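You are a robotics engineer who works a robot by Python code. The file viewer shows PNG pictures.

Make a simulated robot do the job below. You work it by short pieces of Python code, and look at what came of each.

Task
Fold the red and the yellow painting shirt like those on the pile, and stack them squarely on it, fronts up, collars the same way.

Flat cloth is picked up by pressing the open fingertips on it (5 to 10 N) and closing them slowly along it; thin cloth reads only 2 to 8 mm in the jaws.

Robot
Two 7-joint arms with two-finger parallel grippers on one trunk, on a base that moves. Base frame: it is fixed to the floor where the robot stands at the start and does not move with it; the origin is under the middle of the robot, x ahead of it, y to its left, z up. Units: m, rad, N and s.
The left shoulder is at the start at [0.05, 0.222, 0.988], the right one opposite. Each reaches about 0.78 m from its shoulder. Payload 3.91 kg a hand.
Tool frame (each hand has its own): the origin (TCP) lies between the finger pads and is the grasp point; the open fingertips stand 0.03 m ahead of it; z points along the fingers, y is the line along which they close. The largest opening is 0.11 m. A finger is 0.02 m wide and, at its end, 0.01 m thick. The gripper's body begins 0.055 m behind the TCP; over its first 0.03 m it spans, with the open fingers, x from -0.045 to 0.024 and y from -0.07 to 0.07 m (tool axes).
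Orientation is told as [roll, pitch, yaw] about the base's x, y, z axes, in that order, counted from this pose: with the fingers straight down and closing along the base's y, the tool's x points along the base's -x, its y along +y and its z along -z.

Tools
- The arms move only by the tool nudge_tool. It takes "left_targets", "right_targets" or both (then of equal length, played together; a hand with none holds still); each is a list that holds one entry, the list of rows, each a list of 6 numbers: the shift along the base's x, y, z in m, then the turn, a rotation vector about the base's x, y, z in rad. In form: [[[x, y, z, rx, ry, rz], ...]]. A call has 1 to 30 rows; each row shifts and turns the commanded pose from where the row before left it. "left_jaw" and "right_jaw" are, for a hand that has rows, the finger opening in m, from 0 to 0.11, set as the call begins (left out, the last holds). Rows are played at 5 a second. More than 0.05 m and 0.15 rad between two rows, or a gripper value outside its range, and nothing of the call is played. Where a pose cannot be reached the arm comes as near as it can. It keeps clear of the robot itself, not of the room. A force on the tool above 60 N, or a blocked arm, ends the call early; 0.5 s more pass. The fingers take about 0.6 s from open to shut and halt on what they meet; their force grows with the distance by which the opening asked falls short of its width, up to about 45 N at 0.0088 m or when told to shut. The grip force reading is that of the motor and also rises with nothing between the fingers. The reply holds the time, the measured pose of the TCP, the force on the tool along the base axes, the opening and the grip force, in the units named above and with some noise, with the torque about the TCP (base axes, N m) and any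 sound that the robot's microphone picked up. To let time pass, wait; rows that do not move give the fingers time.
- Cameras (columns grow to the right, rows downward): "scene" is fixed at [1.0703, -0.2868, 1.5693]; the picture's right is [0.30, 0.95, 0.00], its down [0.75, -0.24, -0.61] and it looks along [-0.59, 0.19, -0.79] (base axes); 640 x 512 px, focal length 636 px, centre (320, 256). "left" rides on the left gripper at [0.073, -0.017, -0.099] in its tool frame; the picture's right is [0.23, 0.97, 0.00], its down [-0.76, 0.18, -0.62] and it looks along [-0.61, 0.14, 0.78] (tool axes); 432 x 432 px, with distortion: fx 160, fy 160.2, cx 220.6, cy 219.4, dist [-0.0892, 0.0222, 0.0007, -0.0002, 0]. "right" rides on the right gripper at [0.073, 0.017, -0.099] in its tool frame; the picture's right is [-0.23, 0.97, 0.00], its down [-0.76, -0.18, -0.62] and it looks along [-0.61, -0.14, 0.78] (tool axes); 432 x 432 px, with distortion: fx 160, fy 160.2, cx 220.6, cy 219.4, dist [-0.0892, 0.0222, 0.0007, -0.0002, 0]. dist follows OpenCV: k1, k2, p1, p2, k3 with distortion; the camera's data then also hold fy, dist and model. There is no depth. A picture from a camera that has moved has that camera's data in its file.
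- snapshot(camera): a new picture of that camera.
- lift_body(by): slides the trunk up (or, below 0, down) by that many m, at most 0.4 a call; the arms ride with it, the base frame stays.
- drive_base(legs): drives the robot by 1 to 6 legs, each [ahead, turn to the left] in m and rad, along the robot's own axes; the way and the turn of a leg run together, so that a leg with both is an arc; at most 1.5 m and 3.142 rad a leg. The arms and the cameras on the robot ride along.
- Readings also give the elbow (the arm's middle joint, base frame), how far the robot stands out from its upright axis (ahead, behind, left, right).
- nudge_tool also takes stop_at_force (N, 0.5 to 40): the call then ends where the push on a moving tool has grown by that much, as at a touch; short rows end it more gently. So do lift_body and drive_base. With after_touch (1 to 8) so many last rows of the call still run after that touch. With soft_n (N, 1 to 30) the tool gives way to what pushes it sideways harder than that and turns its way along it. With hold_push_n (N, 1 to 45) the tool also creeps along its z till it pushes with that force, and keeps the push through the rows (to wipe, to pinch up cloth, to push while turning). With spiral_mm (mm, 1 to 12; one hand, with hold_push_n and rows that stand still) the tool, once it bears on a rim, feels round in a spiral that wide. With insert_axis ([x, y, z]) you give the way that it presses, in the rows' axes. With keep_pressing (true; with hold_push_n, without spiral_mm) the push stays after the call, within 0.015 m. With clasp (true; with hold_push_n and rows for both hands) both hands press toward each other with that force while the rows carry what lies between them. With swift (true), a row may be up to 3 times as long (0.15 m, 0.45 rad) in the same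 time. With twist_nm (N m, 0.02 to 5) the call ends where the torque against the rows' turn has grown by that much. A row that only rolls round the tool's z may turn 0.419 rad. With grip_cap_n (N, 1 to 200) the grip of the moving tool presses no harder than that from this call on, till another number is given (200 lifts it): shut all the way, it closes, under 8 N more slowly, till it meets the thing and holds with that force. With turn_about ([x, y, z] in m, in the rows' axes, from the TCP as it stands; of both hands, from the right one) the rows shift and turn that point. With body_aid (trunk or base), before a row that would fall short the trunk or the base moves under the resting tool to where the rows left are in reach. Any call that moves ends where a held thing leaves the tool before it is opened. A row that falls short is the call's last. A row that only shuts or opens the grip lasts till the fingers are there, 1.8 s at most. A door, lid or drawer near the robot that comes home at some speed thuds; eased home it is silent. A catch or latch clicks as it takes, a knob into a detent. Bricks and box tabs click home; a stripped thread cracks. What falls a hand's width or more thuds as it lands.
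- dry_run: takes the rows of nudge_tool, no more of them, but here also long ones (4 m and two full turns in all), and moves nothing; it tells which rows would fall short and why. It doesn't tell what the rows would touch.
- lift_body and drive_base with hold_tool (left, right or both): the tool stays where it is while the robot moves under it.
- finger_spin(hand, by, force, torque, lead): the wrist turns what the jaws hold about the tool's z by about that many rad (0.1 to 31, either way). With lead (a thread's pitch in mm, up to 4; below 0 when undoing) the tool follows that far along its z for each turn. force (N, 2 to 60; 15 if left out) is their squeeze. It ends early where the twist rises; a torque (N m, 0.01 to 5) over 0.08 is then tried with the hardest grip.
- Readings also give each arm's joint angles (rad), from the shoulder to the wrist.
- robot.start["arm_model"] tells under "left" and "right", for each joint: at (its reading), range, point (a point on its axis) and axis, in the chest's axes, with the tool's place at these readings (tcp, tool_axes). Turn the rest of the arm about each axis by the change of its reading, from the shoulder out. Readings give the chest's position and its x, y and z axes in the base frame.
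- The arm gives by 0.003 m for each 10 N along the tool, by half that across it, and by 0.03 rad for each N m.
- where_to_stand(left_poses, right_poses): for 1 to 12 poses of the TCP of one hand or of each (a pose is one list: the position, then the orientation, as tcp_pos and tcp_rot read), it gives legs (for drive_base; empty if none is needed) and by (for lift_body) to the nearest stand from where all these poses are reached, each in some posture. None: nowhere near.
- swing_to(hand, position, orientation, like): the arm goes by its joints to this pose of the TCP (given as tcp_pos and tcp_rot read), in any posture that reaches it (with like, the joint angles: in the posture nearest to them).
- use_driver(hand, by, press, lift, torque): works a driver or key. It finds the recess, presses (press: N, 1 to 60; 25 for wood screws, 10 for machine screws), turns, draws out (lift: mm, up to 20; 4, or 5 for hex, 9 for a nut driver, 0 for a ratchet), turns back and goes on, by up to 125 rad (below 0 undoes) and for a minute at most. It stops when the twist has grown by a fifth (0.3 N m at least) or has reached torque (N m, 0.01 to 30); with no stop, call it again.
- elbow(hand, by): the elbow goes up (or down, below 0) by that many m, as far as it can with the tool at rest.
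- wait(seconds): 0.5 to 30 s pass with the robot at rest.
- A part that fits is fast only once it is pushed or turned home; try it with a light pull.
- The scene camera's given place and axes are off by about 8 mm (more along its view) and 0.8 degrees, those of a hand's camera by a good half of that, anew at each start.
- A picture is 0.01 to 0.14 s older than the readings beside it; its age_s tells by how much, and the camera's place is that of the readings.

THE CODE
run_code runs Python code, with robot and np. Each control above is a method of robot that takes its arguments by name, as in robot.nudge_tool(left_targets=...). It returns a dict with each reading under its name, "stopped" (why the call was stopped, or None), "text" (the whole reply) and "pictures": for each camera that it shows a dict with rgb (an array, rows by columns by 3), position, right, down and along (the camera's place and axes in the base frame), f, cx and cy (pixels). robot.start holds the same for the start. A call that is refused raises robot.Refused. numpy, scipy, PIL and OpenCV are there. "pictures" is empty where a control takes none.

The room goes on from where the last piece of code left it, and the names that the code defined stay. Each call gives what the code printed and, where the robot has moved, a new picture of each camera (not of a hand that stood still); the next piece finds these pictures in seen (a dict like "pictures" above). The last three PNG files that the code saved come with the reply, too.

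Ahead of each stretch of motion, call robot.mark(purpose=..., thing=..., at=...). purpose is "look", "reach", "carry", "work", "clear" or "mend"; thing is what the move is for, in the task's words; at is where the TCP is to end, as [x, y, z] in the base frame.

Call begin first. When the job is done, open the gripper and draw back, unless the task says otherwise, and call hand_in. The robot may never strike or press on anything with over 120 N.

Request:
begin()

```text
The code runs in /workdir/runs/start0.
clock: 0.0
left_tcp_pos: [0.4544, 0.1005, 1.0934]
left_tcp_rot: [0.0, 0.0, 0.0]
left_wrist_force: [0.0, 0.0, 0.0]
left_moment: [0.0, 0.0, 0.0]
left_finger_gap: 0.11
left_finger_force: 0.1
left_joint angles: [2.498, 0.234, -2.138, 1.133, 2.478, -1.752, 0.714]
left_elbow: [0.235, 0.275, 1.216]
right_tcp_pos: [0.4124, -0.2171, 1.0297]
right_tcp_rot: [0.002, 0.0, -0.002]
right_wrist_force: [0.0, 0.0, 0.0]
right_moment: [0.0, 0.0, 0.0]
right_finger_gap: 0.11
right_finger_force: 0.1
right_joint angles: [2.482, 0.726, -2.058, 1.632, -0.916, 1.71, -2.354]
right_elbow: [0.201, -0.407, 1.167]
trunk travel left (down, up): [-0.23, 0.253]
robot x, y, heading: [-0.0022, 0.0002, -0.004]
stands out: [0.5, 0.29, 0.35, 0.48]
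chest position: [0.0, 0.0, 0.9879]
chest axes: [[1.0, 0.0, 0.0], [0.0, 1.0, 0.0], [0.0, 0.0, 1.0]]
at 0 s; pictures: scene, right, left
```

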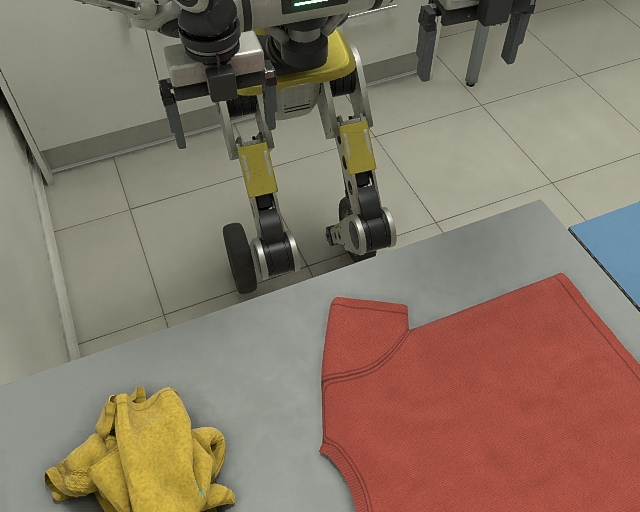

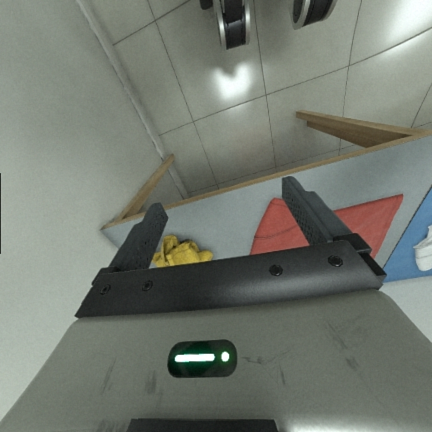

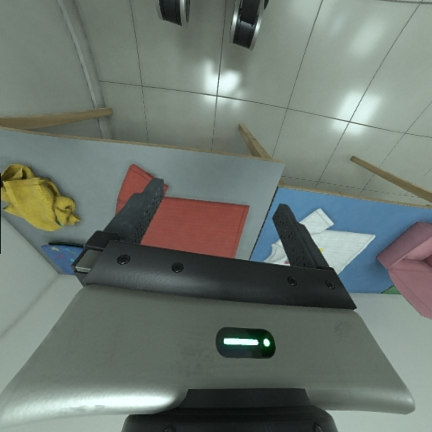

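```python
import cv2, json
from PIL import Image
S=robot.start
print(S.keys())
for k,v in S['pictures'].items():
    print(k,{a:(b if a!='rgb' else b.shape) for a,b in v.items()})
print(S['arm_model'])
for k,v in S['pictures'].items():
    im=Image.fromarray(v['rgb']); im=im.resize((im.width*2 if k=='scene' else im.width*3,im.height*2 if k=='scene' else im.height*3),Image.LANCZOS); im.save(f'{k}0.png')
```

```text
dict_keys(['stopped', 'text', 'clock', 'left_tcp_pos', 'left_tcp_rot', 'left_wrist_force', 'left_moment', 'left_finger_gap', 'left_finger_force', 'left_joint angles', 'left_elbow', 'right_tcp_pos', 'right_tcp_rot', 'right_wrist_force', 'right_moment', 'right_finger_gap', 'right_finger_force', 'right_joint angles', 'right_elbow', 'trunk travel left (down, up)', 'robot x, y, heading', 'stands out', 'chest position', 'chest axes', 'pictures', 'arm_model'])
scene {'position': array([ 1.0703, -0.2868,  1.5693]), 'right': array([0.3022, 0.9533, 0.    ]), 'down': array([ 0.7523, -0.2385, -0.6142]), 'along': array([-0.5855,  0.1856, -0.7891]), 'f': 636.0, 'cx': 320.0, 'cy': 256.0, 'age_s': 0.08, 'rgb': (512, 640, 3)}
right {'position': array([ 0.3405, -0.199 ,  1.1285]), 'right': array([0.229 , 0.9734, 0.0027]), 'down': array([ 0.7616, -0.181 ,  0.6223]), 'along': array([ 0.6062, -0.1404, -0.7828]), 'f': 160.0, 'cx': 220.6, 'cy': 219.4, 'fy': 160.2, 'dist': array([-0.0892,  0.0222,  0.0007, -0.0002,  0.    ]), 'model': 'radial', 'age_s': 0.053, 'rgb': (432, 432, 3)}
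left {'position': array([0.3811, 0.0833, 1.1919]), 'right': array([-0.2263,  0.9741,  0.0011]), 'down': array([0.7622, 0.1764, 0.6228]), 'along': array([ 0.6065,  0.1417, -0.7824]), 'f': 160.0, 'cx': 220.6, 'cy': 219.4, 'fy': 160.2, 'dist': array([-0.0892,  0.0222,  0.0007, -0.0002,  0.    ]), 'model': 'radial', 'age_s': 0.028, 'rgb': (432, 432, 3)}
{'left': {'at': [2.49826, 0.2344, -2.13803, 1.13307, 2.47837, -1.75231, 0.71401], 'range': [[-1.15192, 2.96706], [-0.40143, 2.56563], [-2.56563, 2.56563], [0.03491, 2.51327], [-2.86234, 2.86234], [-2.00713, 2.00713], [-3.00197, 3.00197]], 'point': [[0.05, 0.1578, 0.0], [0.05, 0.2222, 0.0], [0.1021, 0.243, 0.0695], [0.2346, 0.2749, 0.2283], [0.309, 0.2267, 0.2604], [0.4545, 0.1005, 0.2956], [0.4545, 0.1005, 0.2406]], 'axis': [[0.0, -1.0, 0.0], [-0.8001, 0.0, 0.5999], [-0.5835, -0.2322, -0.7782], [0.6, 0.5226, -0.6058], [-0.7431, 0.6446, -0.1799], [-0.6553, -0.7554, 0.0003], [0.0006, -0.0001, 1.0]], 'slides': [False, False, False, False, False, False, False], 'tcp': [0.4544, 0.1005, 0.1056], 'tool_axes': [[-1.0, 0.0006, 0.0006], [0.0006, 1.0, 0.0001], [-0.0006, 0.0001, -1.0]]}, 'right': {'at': [2.48273, 0.72623, -2.05827, 1.63223, -0.917, 1.7106, -2.35445], 'range': [[-1.15192, 2.96706], [-0.40143, 2.56563], [-2.56563, 2.56563], [0.03491, 2.51327], [-2.86234, 2.86234], [-2.00713, 2.00713], [-3.00197, 3.00197]], 'point': [[0.05, -0.1578, 0.0], [0.05, -0.2222, 0.0], [0.0909, -0.2815, 0.0528], [0.2008, -0.4067, 0.1795], [0.2754, -0.3546, 0.2044], [0.4125, -0.2175, 0.2319], [0.4125, -0.2174, 0.1769]], 'axis': [[0.0, -1.0, 0.0], [0.7906, 0.0, -0.6123], [0.4578, -0.6641, 0.5911], [-0.5081, 0.3502, 0.7869], [0.7001, 0.7001, 0.1405], [-0.7072, 0.707, 0.0017], [-0.0003, 0.0021, -1.0]], 'slides': [False, False, False, False, False, False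, False], 'tcp': [0.4124, -0.2171, 0.0419], 'tool_axes': [[-1.0, 0.0016, 0.0003], [0.0016, 1.0, 0.0021], [-0.0003, 0.0021, -1.0]]}}
at 0 s; pictures: scene0.png, right0.png, left0.png
```

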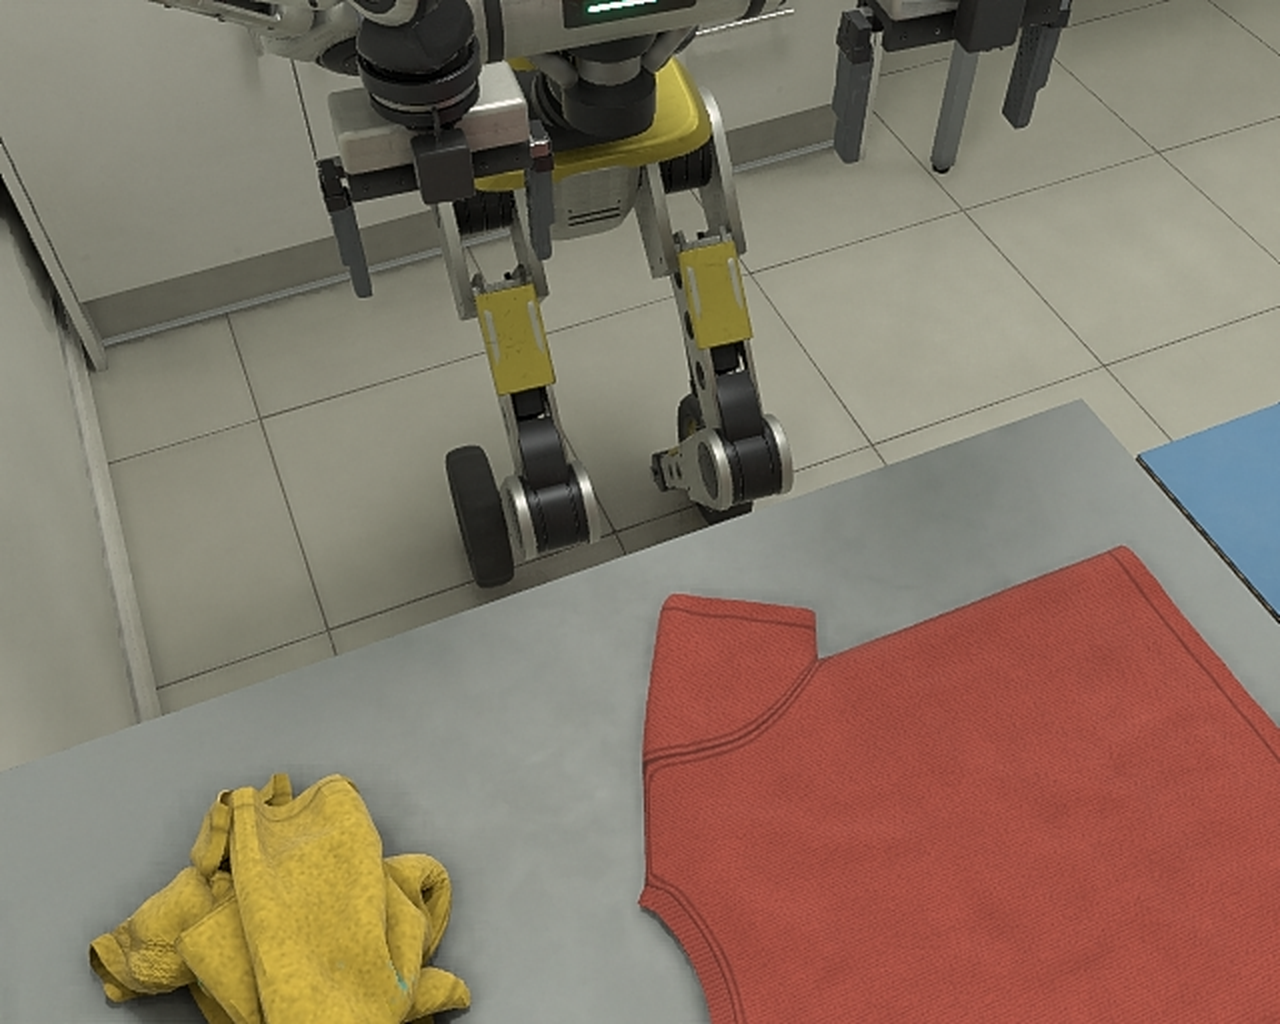

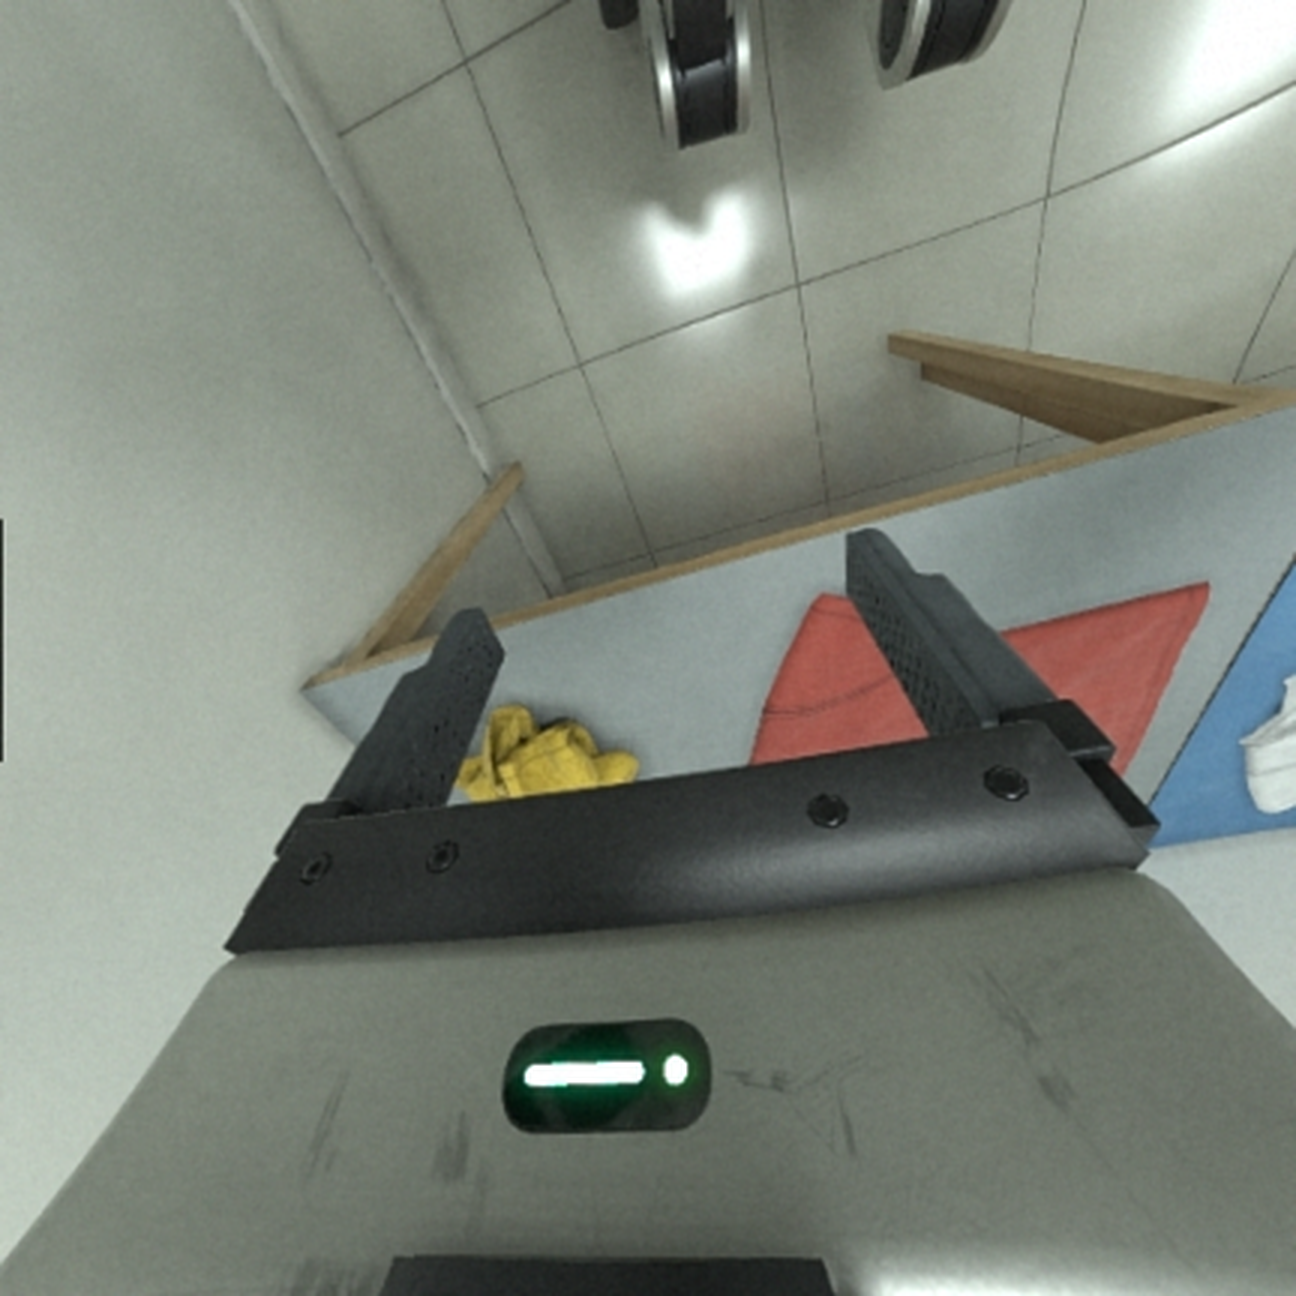

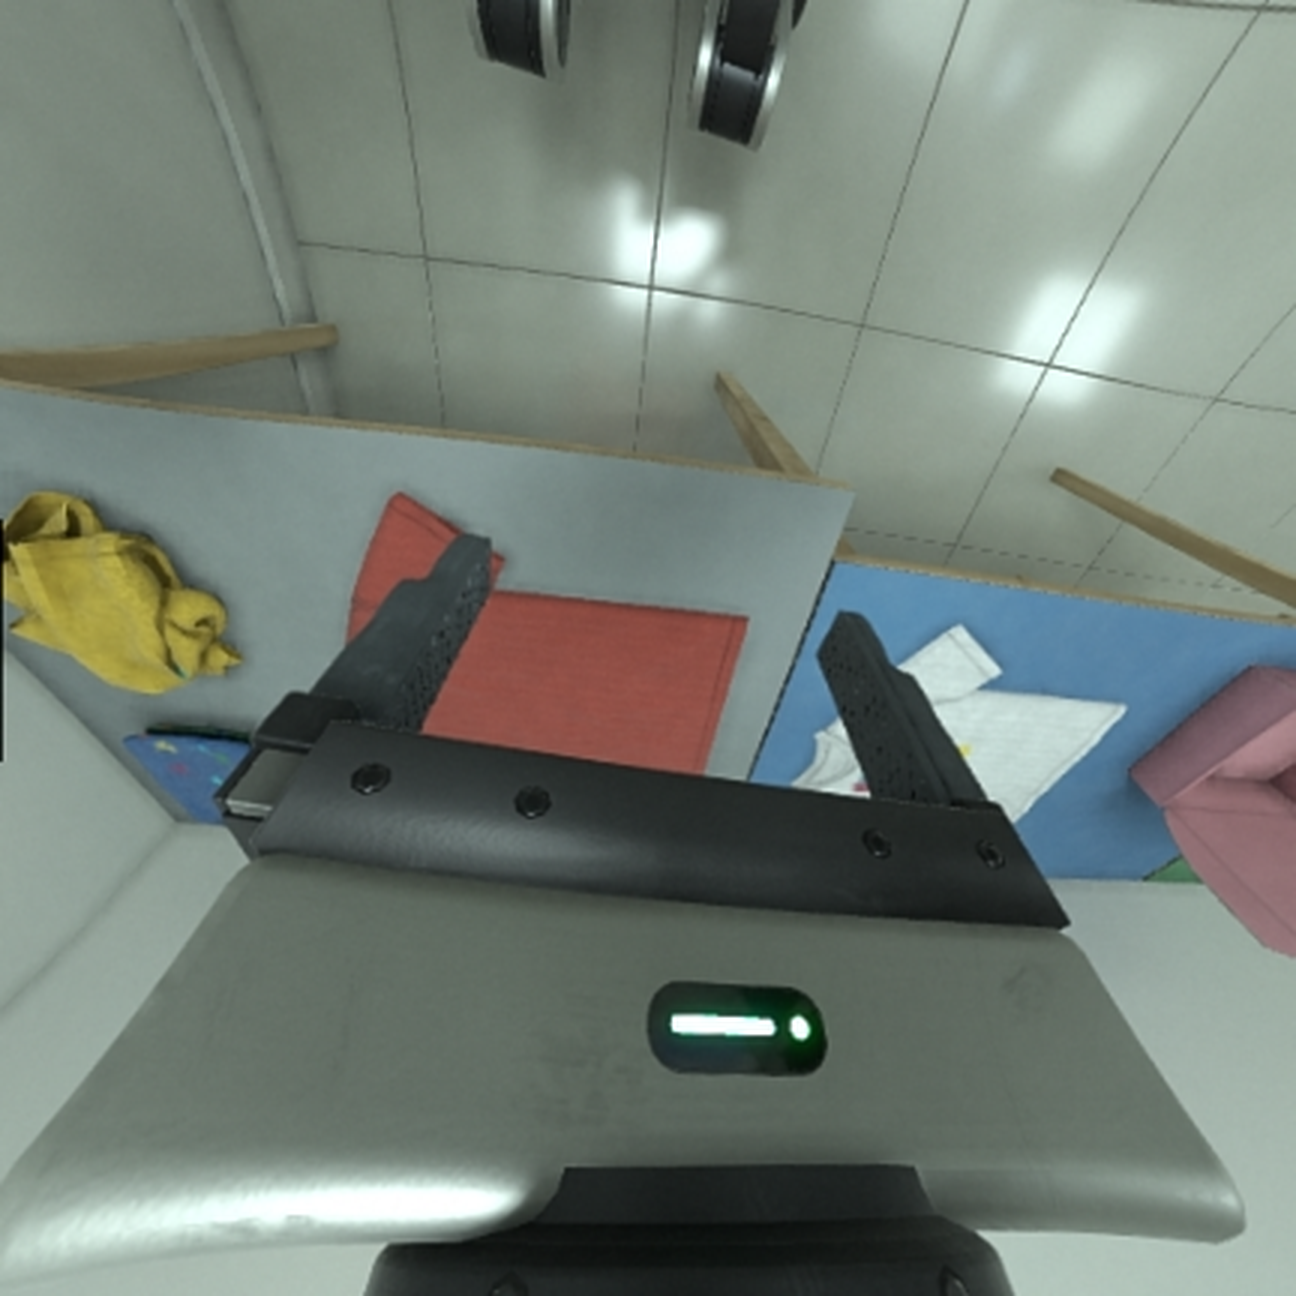

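```python
from scipy.spatial.transform import Rotation as Rot
def ray(c,u,v):
    if 'dist' in c:
        K=np.array([[c['f'],0,c['cx']],[0,c['fy'],c['cy']],[0,0,1.]])
        p=cv2.undistortPointsIter(np.array([[[u,v]]],float),K,np.array(c['dist'],float),None,None,(cv2.TERM_CRITERIA_COUNT|cv2.TERM_CRITERIA_EPS,100,1e-9))[0,0]
    else: p=[(u-c['cx'])/c['f'],(v-c['cy'])/c['f']]
    d=np.array(c['along'])+p[0]*np.array(c['right'])+p[1]*np.array(c['down'])
    return np.array(c['position']),d/np.linalg.norm(d)
def onz(c,u,v,z):
    o,d=ray(c,u,v); return o+d*(z-o[2])/d[2]
def proj(c,P):
    P=np.asarray(P,float); q=P-np.array(c['position'])
    zz=q@np.array(c['along']); x=q@np.array(c['right'])/zz; y=q@np.array(c['down'])/zz
    if 'dist' in c:
        k1,k2,p1,p2,k3=c['dist']; r2=x*x+y*y; s=1+k1*r2+k2*r2*r2+k3*r2**3
        x,y=x*s+2*p1*x*y+p2*(r2+2*x*x), y*s+p1*(r2+2*y*y)+2*p2*x*y
        u=c['cx']+c['f']*x; v=c['cy']+c['fy']*y
    else: u=c['cx']+c['f']*x; v=c['cy']+c['f']*y
    u=np.where(zz>0.01,u,-1e4); 
    return np.stack([u,v],-1)
def tri(obs):
    A=np.zeros((3,3));b=np.zeros(3);R=[]
    for c,u,v in obs:
        o,d=ray(c,u,v);M=np.eye(3)-np.outer(d,d);A+=M;b+=M@o;R.append((o,M))
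    p=np.linalg.solve(A,b); return p.round(4),[round(float(np.linalg.norm(M@(p-o))),4) for o,M in R]
P0=S['pictures']
print(tri([(P0['scene'],541,199.5),(P0['left'],853/3,491/3)]))
print(tri([(P0['scene'],562.5,273),(P0['left'],748/3,617/3),(P0['right'],1208/3,583/3)]))
print(tri([(P0['scene'],334,297),(P0['left'],399/3,492/3),(P0['right'],820/3,593/3)]))
print(tri([(P0['scene'],568.5,228),(P0['left'],833/3,561/3)]))
def ortho(c,z,xr=(0.3,1.3),yr=(-0.9,0.9),s=600,grid=True):
    # picture: up = +x, left = +y
    H=int((xr[1]-xr[0])*s);W=int((yr[1]-yr[0])*s)
    X=xr[1]-(np.arange(H)+.5)/s;Y=yr[1]-(np.arange(W)+.5)/s
    XX,YY=np.meshgrid(X,Y,indexing='ij')
    uv=proj(c,np.stack([XX,YY,np.full_like(XX,z)],-1)).astype(np.float32)
    im=cv2.remap(np.ascontiguousarray(c['rgb']),uv[...,0],uv[...,1],cv2.INTER_CUBIC)
    if grid:
        ov=im.copy()
        for x in np.arange(np.ceil(xr[0]*10)/10,xr[1],0.1):
            r=int((xr[1]-x)*s);cv2.line(ov,(0,r),(W,r),(255,255,255),1);cv2.putText(im,f'{x:.1f}',(2,r-2),0,0.45,(0,255,255),1)
        for y in np.arange(np.ceil(yr[0]*10)/10,yr[1],0.1):
            r=int((yr[1]-y)*s);cv2.line(ov,(r,0),(r,H),(255,255,255),1);cv2.putText(im,f'{y:.1f}',(r+2,12),0,0.45,(0,255,255),1)
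        im=cv2.addWeighted(im,0.75,ov,0.25,0)
    return im
def save(im,n): Image.fromarray(im).save(n)
```

```text
(array([0.4823, 0.2852, 0.7793]), [0.0056, 0.0056])
(array([0.6327, 0.235 , 0.7826]), [0.0069, 0.0063, 0.0056])
(array([ 0.5691, -0.1104,  0.7841]), [0.0047, 0.0015, 0.0056])
(array([0.5508, 0.2978, 0.7773]), [0.0052, 0.0052])
at 0 s; pictures: none, as the robot has not moved
```

```python
save(ortho(P0['scene'],0.78,(0.4,1.1),(-0.8,0.5),900),'a.png')
save(ortho(P0['left'],0.78,(0.3,1.5),(-1.0,1.2),500),'b.png')
save(ortho(P0['right'],0.78,(0.3,1.5),(-1.2,1.0),500),'c.png')
```

```text
at 0 s; pictures: a.png, b.png, c.png
```

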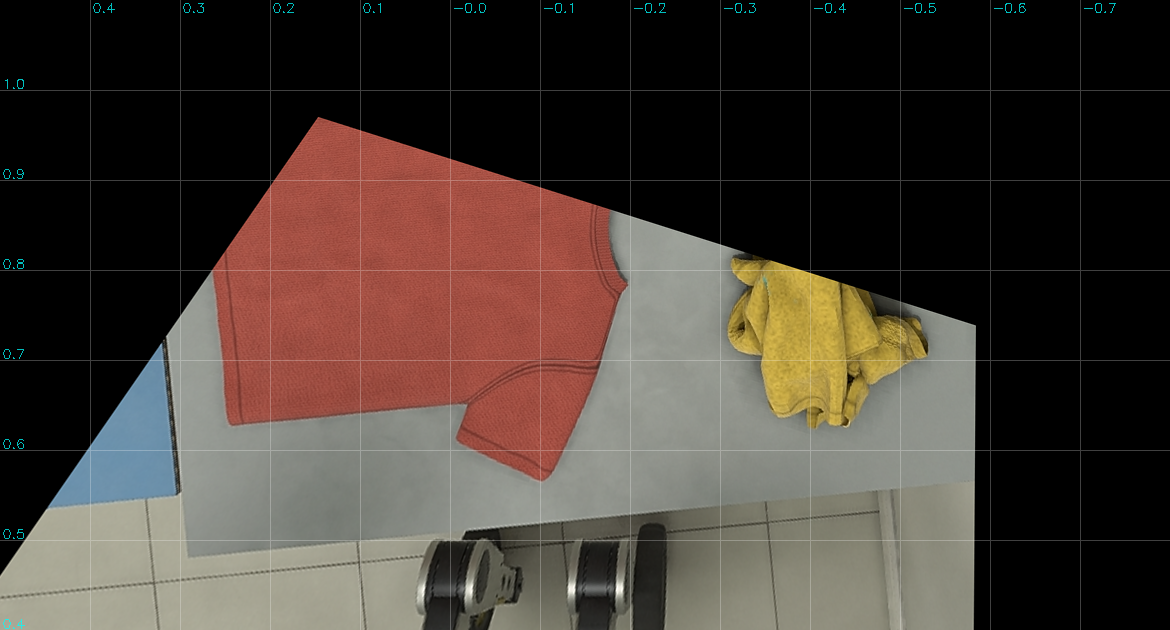

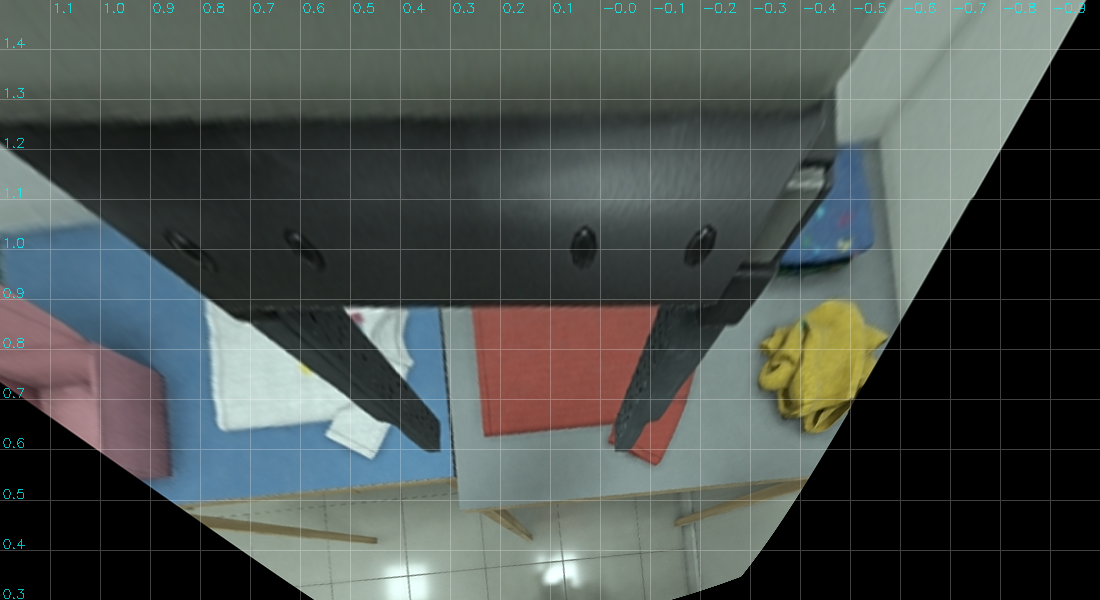

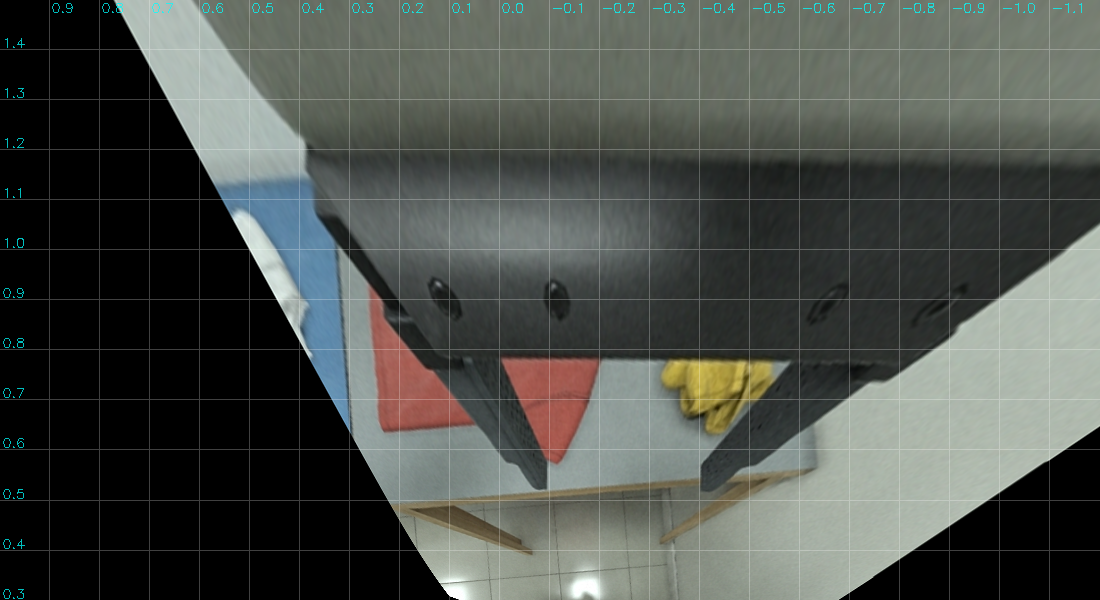

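```python
c=P0['scene']
def ony(c,u,v,y):
    o,d=ray(c,u,v); return (o+d*(y-o[1])/d[1]).round(3)
for n,(u,v) in dict(display=(304,5),chestlow=(303,24),waist=(303,50),hiptop=(308,74),hiplow=(308,85),box=(298,112)).items(): print(n,ony(c,u,v,0))
im=Image.fromarray(c['rgb'][0:310,170:430]).resize((260*4,310*4),Image.LANCZOS); im.save('a.png')
# overlay of the mid plane
a=np.array(im)
for z in np.arange(0.5,1.05,0.1):
    pts=proj(c,np.array([[x,0,z] for x in np.arange(0,0.21,0.05)]))
    for k,p in enumerate(pts):
        q=tuple(((p-[170,0])*4).astype(int)); cv2.circle(a,q,3,(255,0,0),-1)
    cv2.putText(a,f'z{z:.1f}',q,0,0.5,(255,0,255),1)
save(a,'a.png')
for p in [(541,199.5),(0,385),(300,282)]: print(onz(c,*p,0.78))
```

```text
display [0.072 0.    0.956]
chestlow [0.063 0.    0.914]
waist [0.059 0.    0.856]
hiptop [0.09  0.    0.824]
hiplow [0.088 0.    0.797]
box [0.007 0.    0.667]
[0.48217249 0.29135814 0.78      ]
[ 0.56496914 -0.58260905  0.78      ]
[ 0.52331312 -0.1453906   0.78      ]
at 0 s; pictures: a.png
```

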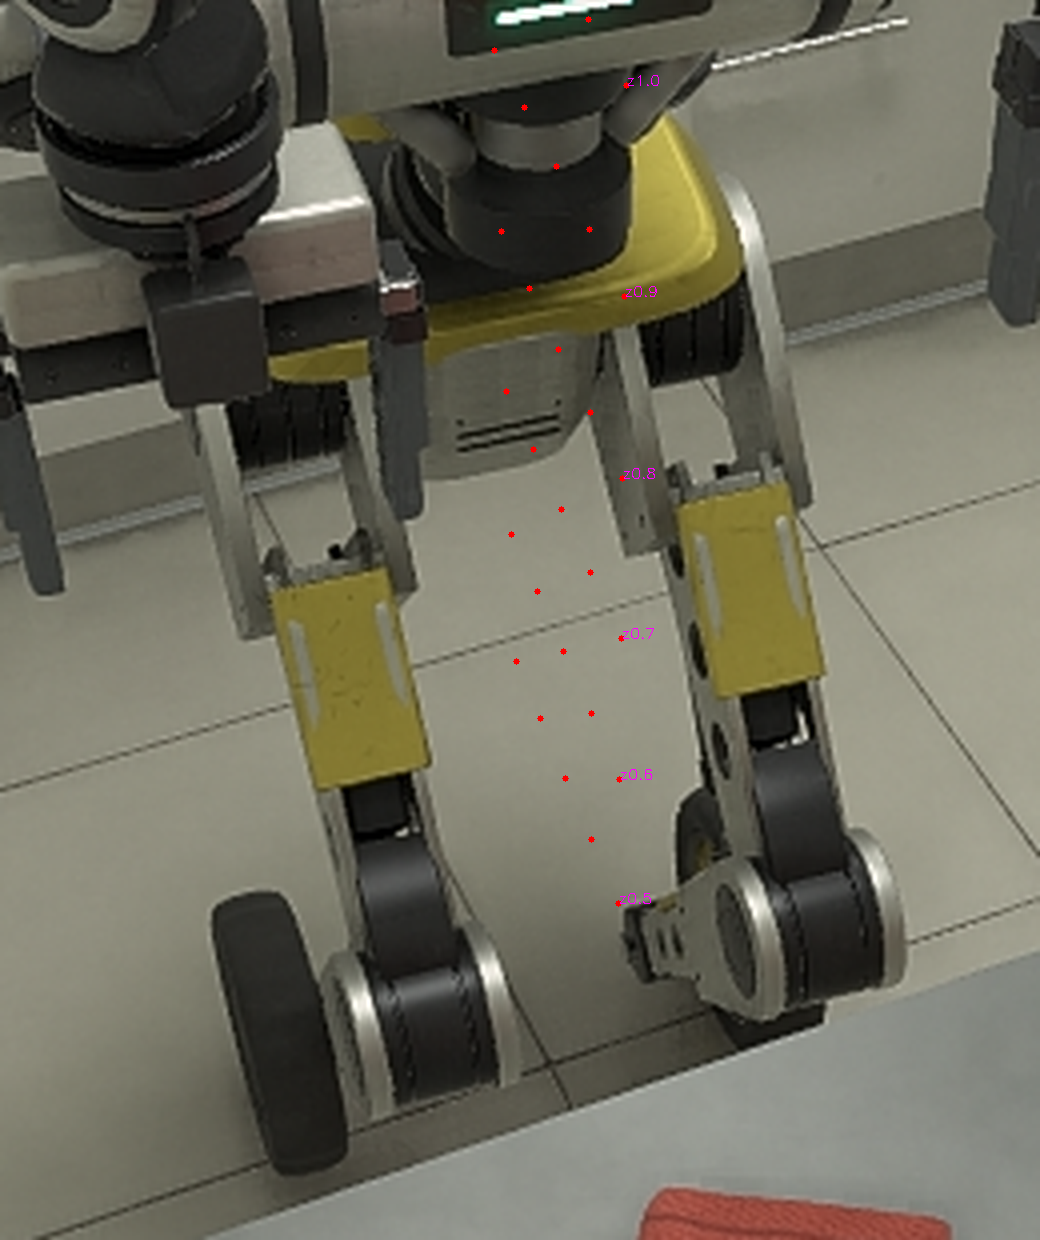

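```python
L,R_,C=P0['left'],P0['right'],P0['scene']
print('knee R',tri([(C,279,262),(R_,700/3,100/3),(L,520/3,30/3)]))
print('knee L',tri([(C,375,238),(R_,940/3,30/3),(L,735/3,100/3)]))
print('leg foot LF',onz(L,722/3,376/3,0),onz(R_,892/3,342/3,0))
print('leg foot RF',onz(L,333/3,335/3,0),onz(R_,517/3,468/3,0))
print('2nd leg',onz(R_,922/3,372/3,0), onz(L,1055/3,473/3,0))
print('wall',onz(C,80,358,0),onz(C,50,185,0),onz(R_,565/3,590/3,0),onz(L,333/3,410/3,0))
print('table RF corner',onz(R_,303/3,688/3,0.78),'far right',onz(L,175/3,820/3,0.78))
for (u,v) in [(257,146),(262,192),(355,125),(360,170)]:
    print(ony(C,u,v,-0.11 if u<300 else 0.11))
```

```text
knee R (array([ 0.1842, -0.1145,  0.3977]), [0.0086, 0.0047, 0.0046])
knee L (array([0.1854, 0.1264, 0.396 ]), [0.005, 0.0062, 0.0084])
leg foot LF [0.49885732 0.2486284  0.        ] [0.51852406 0.24679268 0.        ]
leg foot RF [ 0.59458506 -0.59632714  0.        ] [ 0.58811237 -0.59929266  0.        ]
2nd leg [0.58821368 0.31234013 0.        ] [0.48836874 1.1420633  0.        ]
wall [ 0.04681904 -0.66230214  0.        ] [-0.66723065 -0.70601076  0.        ] [ 0.92411976 -0.60262347  0.        ] [ 0.75420649 -0.62031935  0.        ]
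table RF corner [ 0.56320516 -0.62710987  0.78      ] far right [ 1.21978687 -0.55766744  0.78      ]
[ 0.075 -0.11   0.658]
[ 0.078 -0.11   0.521]
[0.07  0.11  0.654]
[0.116 0.11  0.561]
at 0 s; pictures: none, as the robot has not moved
```

```python
TH=np.radians(5.45)
RT=Rot.from_rotvec([0,0,TH]).as_matrix()   # table frame -> base frame
def B(p): return RT@np.asarray(p,float)
def T(p): return RT.T@np.asarray(p,float)
def arc(st,legs):
    x,y,h=st
    for l,t in legs:
        if abs(t)<1e-6: x+=l*np.cos(h);y+=l*np.sin(h)
        else: x+=l/t*(np.sin(h+t)-np.sin(h)); y-=l/t*(np.cos(h+t)-np.cos(h))
        h+=t
    return np.array([x,y,h])
from scipy.optimize import least_squares
st=S['robot x, y, heading']; g=B([0.345,-0.09,0])
f=lambda q: arc(st,[(q[0],q[1]),(q[0],q[2])])-[g[0],g[1],TH]
q=least_squares(f,[0.18,-0.3,0.4]).x; print(q)
robot.mark(purpose='reach',thing='red painting shirt',at=[0.79,-0.23,1.03])
r=robot.drive_base(legs=[[float(q[0]),float(q[1])],[float(q[0]),float(q[2])]])
print(r['text'])
```

```text
[ 0.18071318 -0.36074577  0.45986622]
clock: 3.1
left_tcp_pos: [0.7918, 0.1005, 1.0931]
left_tcp_rot: [0.0, 0.0, 0.12]
left_wrist_force: [0.5, 1.7, -0.2]
left_moment: [-0.31, -0.02, -0.08]
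left_finger_gap: 0.11
left_finger_force: 0.1
left_joint angles: [2.496, 0.234, -2.135, 1.133, 2.477, -1.752, 0.716]
left_elbow: [0.553, 0.247, 1.216]
right_tcp_pos: [0.7883, -0.2193, 1.03]
right_tcp_rot: [0.002, 0.0, 0.119]
right_wrist_force: [-0.5, 0.3, -1.0]
right_moment: [0.03, -0.29, -0.15]
right_finger_gap: 0.11
right_finger_force: 0.0
right_joint angles: [2.482, 0.726, -2.056, 1.632, -0.918, 1.712, -2.354]
right_elbow: [0.601, -0.433, 1.167]
trunk travel left (down, up): [-0.23, 0.253]
robot x, y, heading: [0.3545, -0.0531, 0.118]
stands out: [0.5, 0.29, 0.35, 0.48]
chest position: [0.3526, -0.0538, 0.9878]
chest axes: [[0.9927, 0.1206, -0.0002], [-0.1206, 0.9927, -0.0002], [0.0001, 0.0002, 1.0]]
at 3 s; pictures: scene, right, left
```

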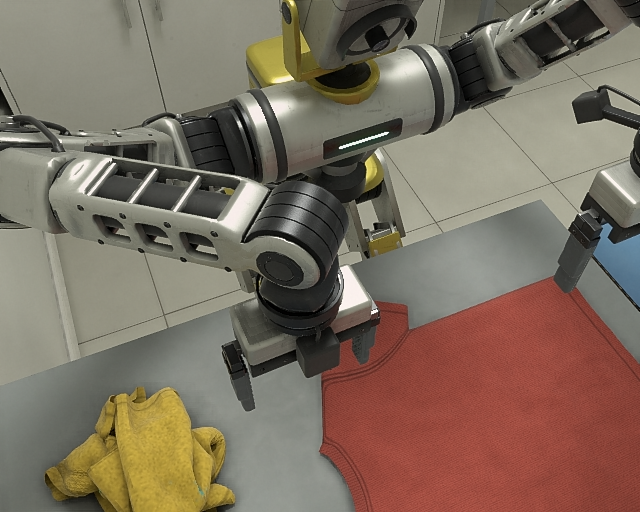

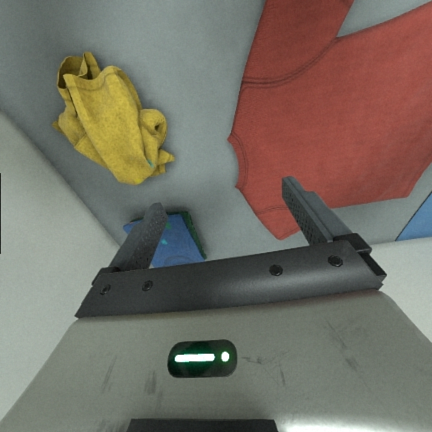

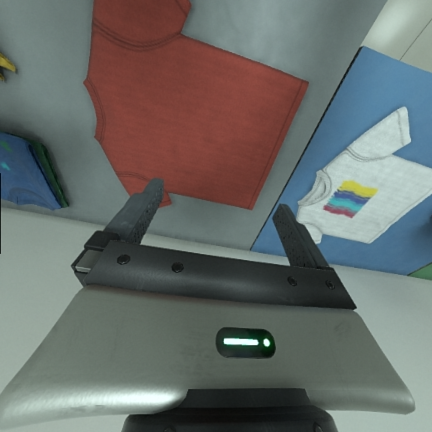

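```python
def orthoT(c,z,ur=(0.45,1.2),vr=(-0.72,0.3),s=1000,grid=True,step=0.05):
    H=int((ur[1]-ur[0])*s);W=int((vr[1]-vr[0])*s)
    X=ur[1]-(np.arange(H)+.5)/s;Y=vr[1]-(np.arange(W)+.5)/s
    XX,YY=np.meshgrid(X,Y,indexing='ij')
    uv=proj(c,np.stack([XX,YY,np.full_like(XX,z)],-1)@RT.T).astype(np.float32)
    im=cv2.remap(np.ascontiguousarray(c['rgb']),uv[...,0],uv[...,1],cv2.INTER_CUBIC)
    if grid:
        ov=im.copy()
        for k in range(int(np.ceil(ur[0]/step)),int(ur[1]/step)+1):
            x=k*step; r=int((ur[1]-x)*s);cv2.line(ov,(0,r),(W,r),(255,255,255),1)
            for I in (im,ov): cv2.putText(I,f'{x:.2f}',(2,r-2),0,0.4,(0,255,255),1)
        for k in range(int(np.ceil(vr[0]/step)),int(np.floor(vr[1]/step))+1):
            y=k*step; r=int((vr[1]-y)*s);cv2.line(ov,(r,0),(r,H),(255,255,255),1)
            for I in (im,ov): cv2.putText(I,f'{y:.2f}',(r+2,12),0,0.35,(0,255,255),1)
        im=cv2.addWeighted(im,0.8,ov,0.2,0)
    return im
def snap(cam,n=1):
    cs=[robot.snapshot(camera=cam)['pictures'][cam] for _ in range(n)]
    c=dict(cs[-1]); c['rgb']=np.mean([k['rgb'].astype(np.float32) for k in cs],0).round().astype(np.uint8)
    for k in ('position','right','down','along'): c[k]=np.mean([q[k] for q in cs],0)
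    return c
P1={k:snap(k,3) for k in ('scene','left','right')}
save(orthoT(P1['left'],0.78),'a.png');save(orthoT(P1['right'],0.78),'b.png');save(orthoT(P0['scene'],0.78),'c.png')
```

```text
at 3 s; pictures: a.png, b.png, c.png
```

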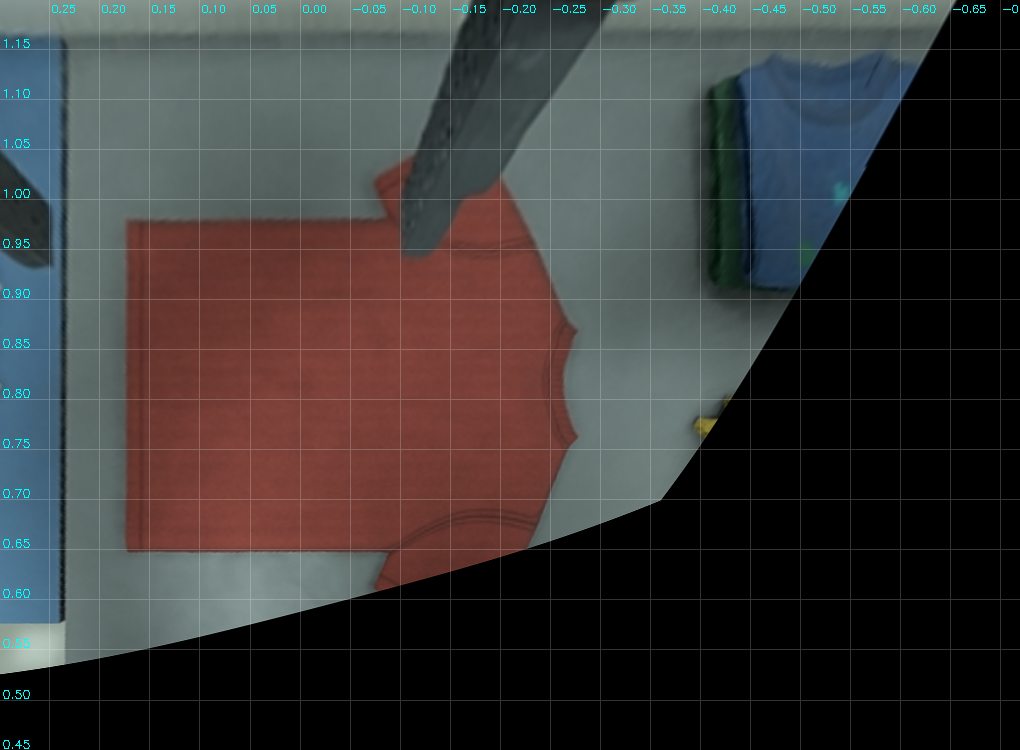

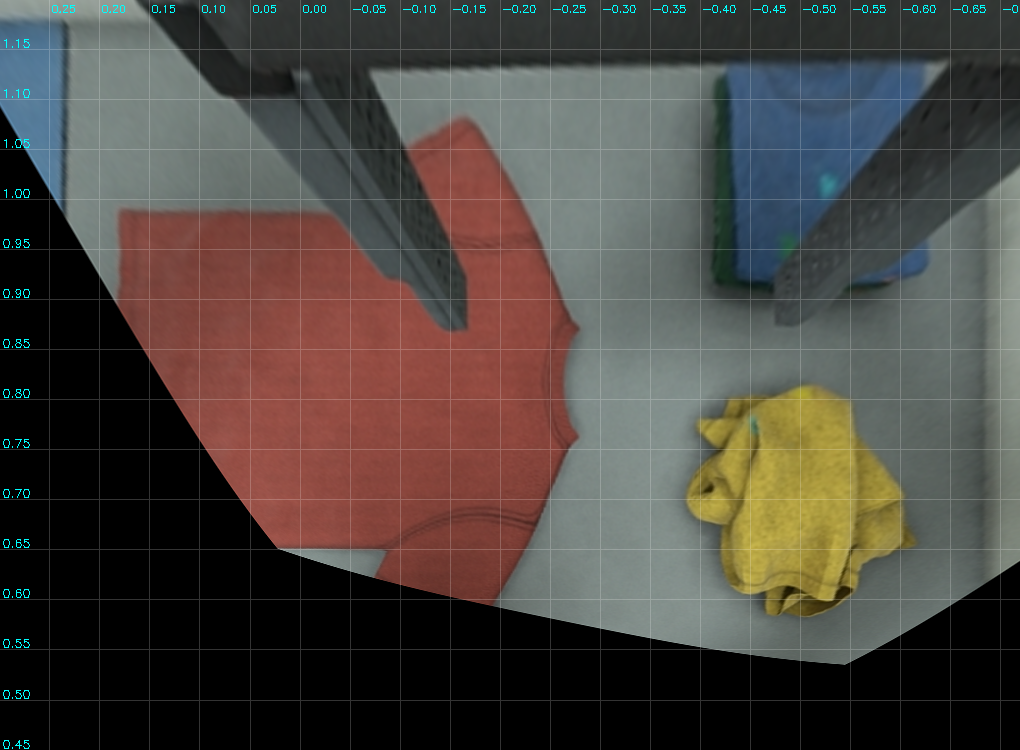

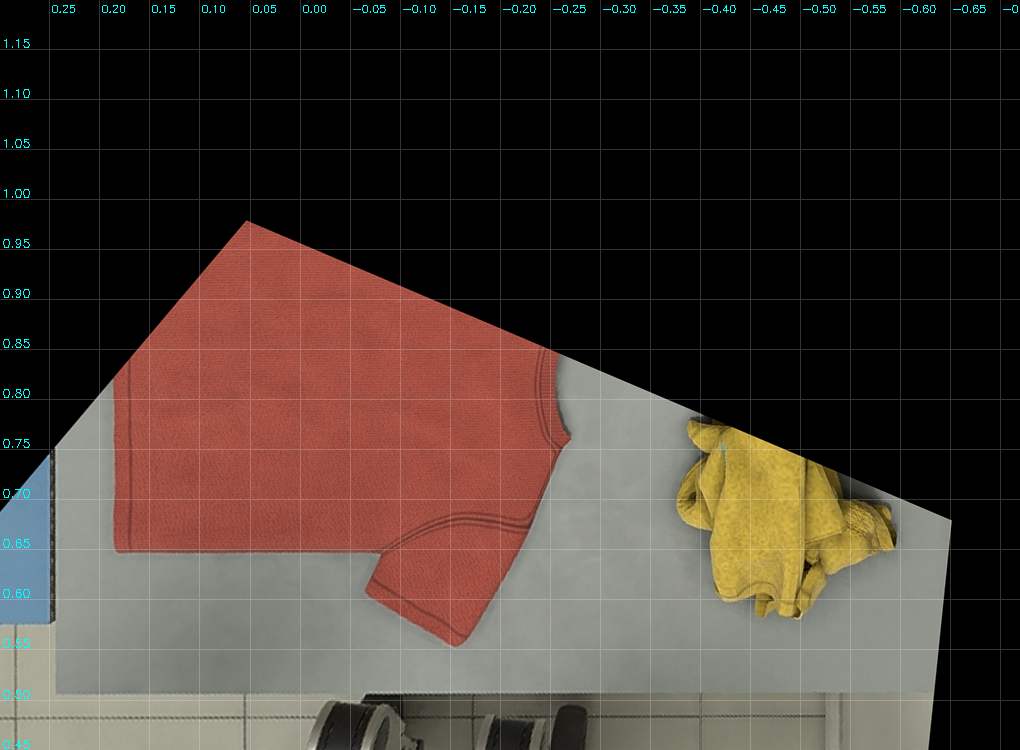

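```python
def crop(c,x0,y0,x1,y1,k,gamma=1.0):
    a=c['rgb'][y0:y1,x0:x1].astype(np.float32)/255
    a=(a**gamma*255).astype(np.uint8)
    a=cv2.resize(a,None,fx=k,fy=k,interpolation=cv2.INTER_CUBIC)
    st=10 if k>=5 else 20 if k>=3 else 50
    for x in range((x0//st+1)*st,x1,st):
        X=int((x-x0+.5)*k); cv2.line(a,(X,0),(X,6),(255,255,0),1); cv2.putText(a,str(x),(X-10,18),0,0.4,(255,255,0),1)
    for y in range((y0//st+1)*st,y1,st):
        Y=int((y-y0+.5)*k); cv2.line(a,(0,Y),(6,Y),(255,255,0),1); cv2.putText(a,str(y),(8,Y+4),0,0.4,(255,255,0),1)
    return a
P1={k:snap(k,8) for k in ('scene','left','right')}
save(crop(P1['left'],0,120,100,225,9,0.6),'a.png');save(crop(P1['right'],110,195,220,280,9,0.6),'b.png')
```

```text
at 3 s; pictures: a.png, b.png
```

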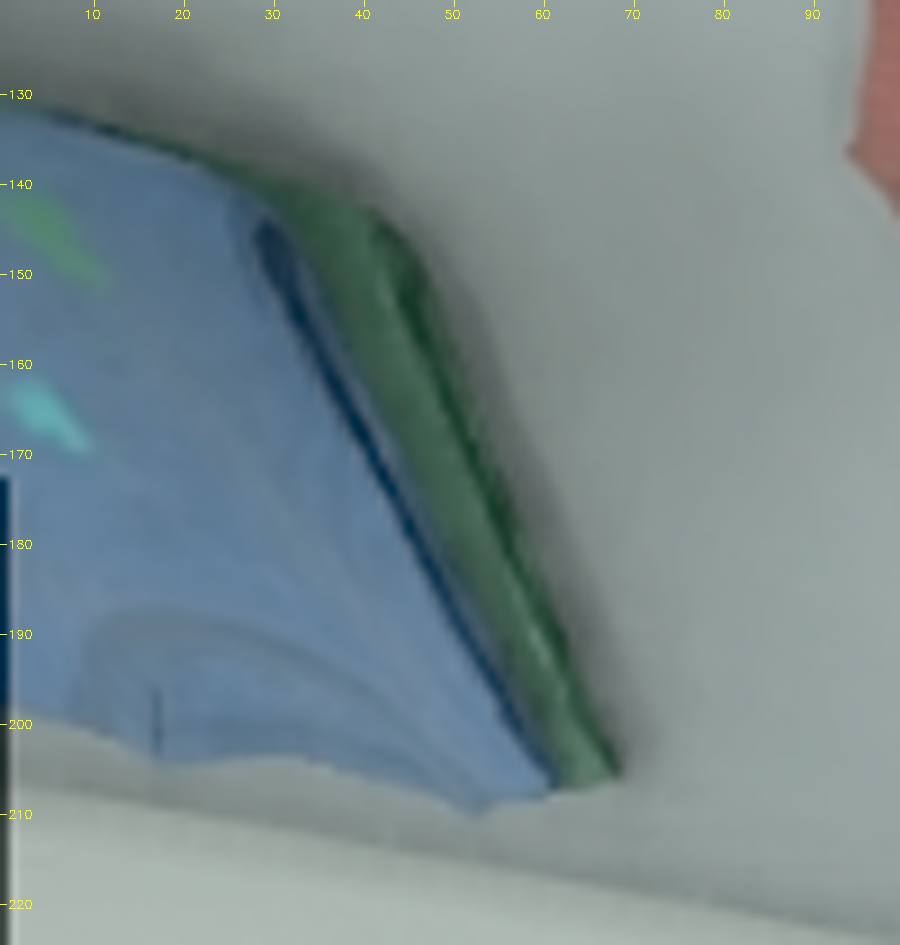

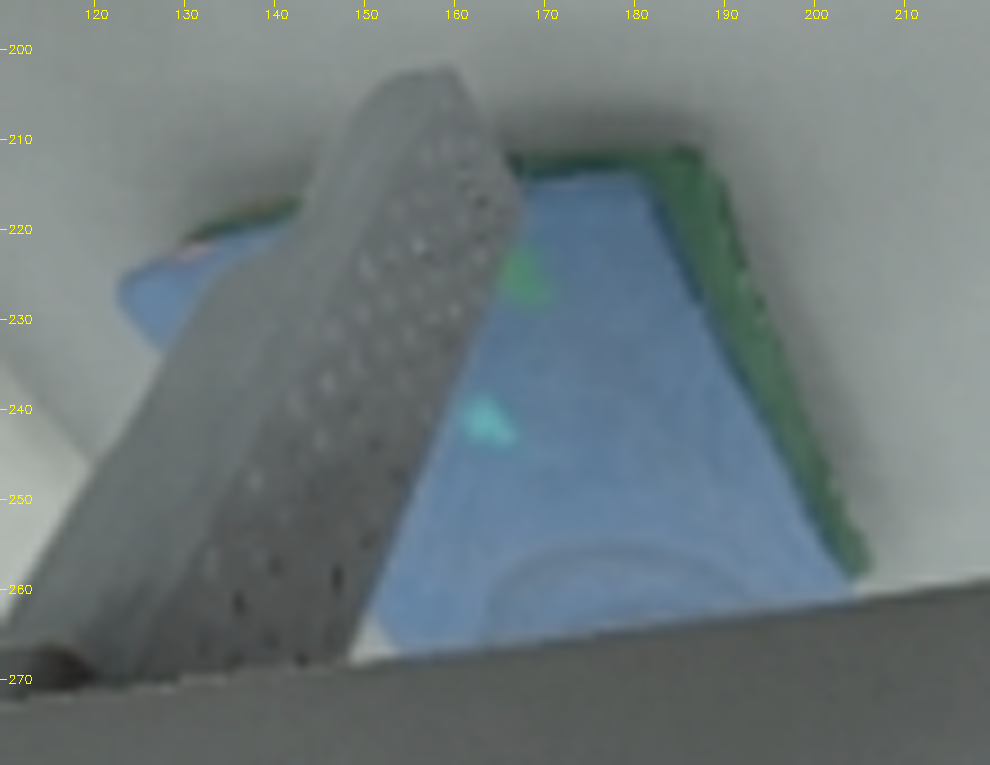

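```python
L1,R1=P1['left'],P1['right']
for a,b in [((5,145),(167.5,225)),((4.5,165.5),(163.5,241))]:
    p,e=tri([(L1,*a),(R1,*b)]);print(T(p).round(4),e)
save(crop(L1,70,0,320,230,4),'a.png');save(crop(R1,215,0,432,250,4),'b.png')
save(np.hstack([orthoT(c,0.812,(0.85,1.2),(-0.7,-0.35),1500) for c in (L1,R1)]),'c.png')
```

```text
[ 0.9283 -0.4684  0.8108] [0.0007, 0.0007]
[ 0.9909 -0.5111  0.8026] [0.0001, 0.0001]
at 3 s; pictures: a.png, b.png, c.png
```

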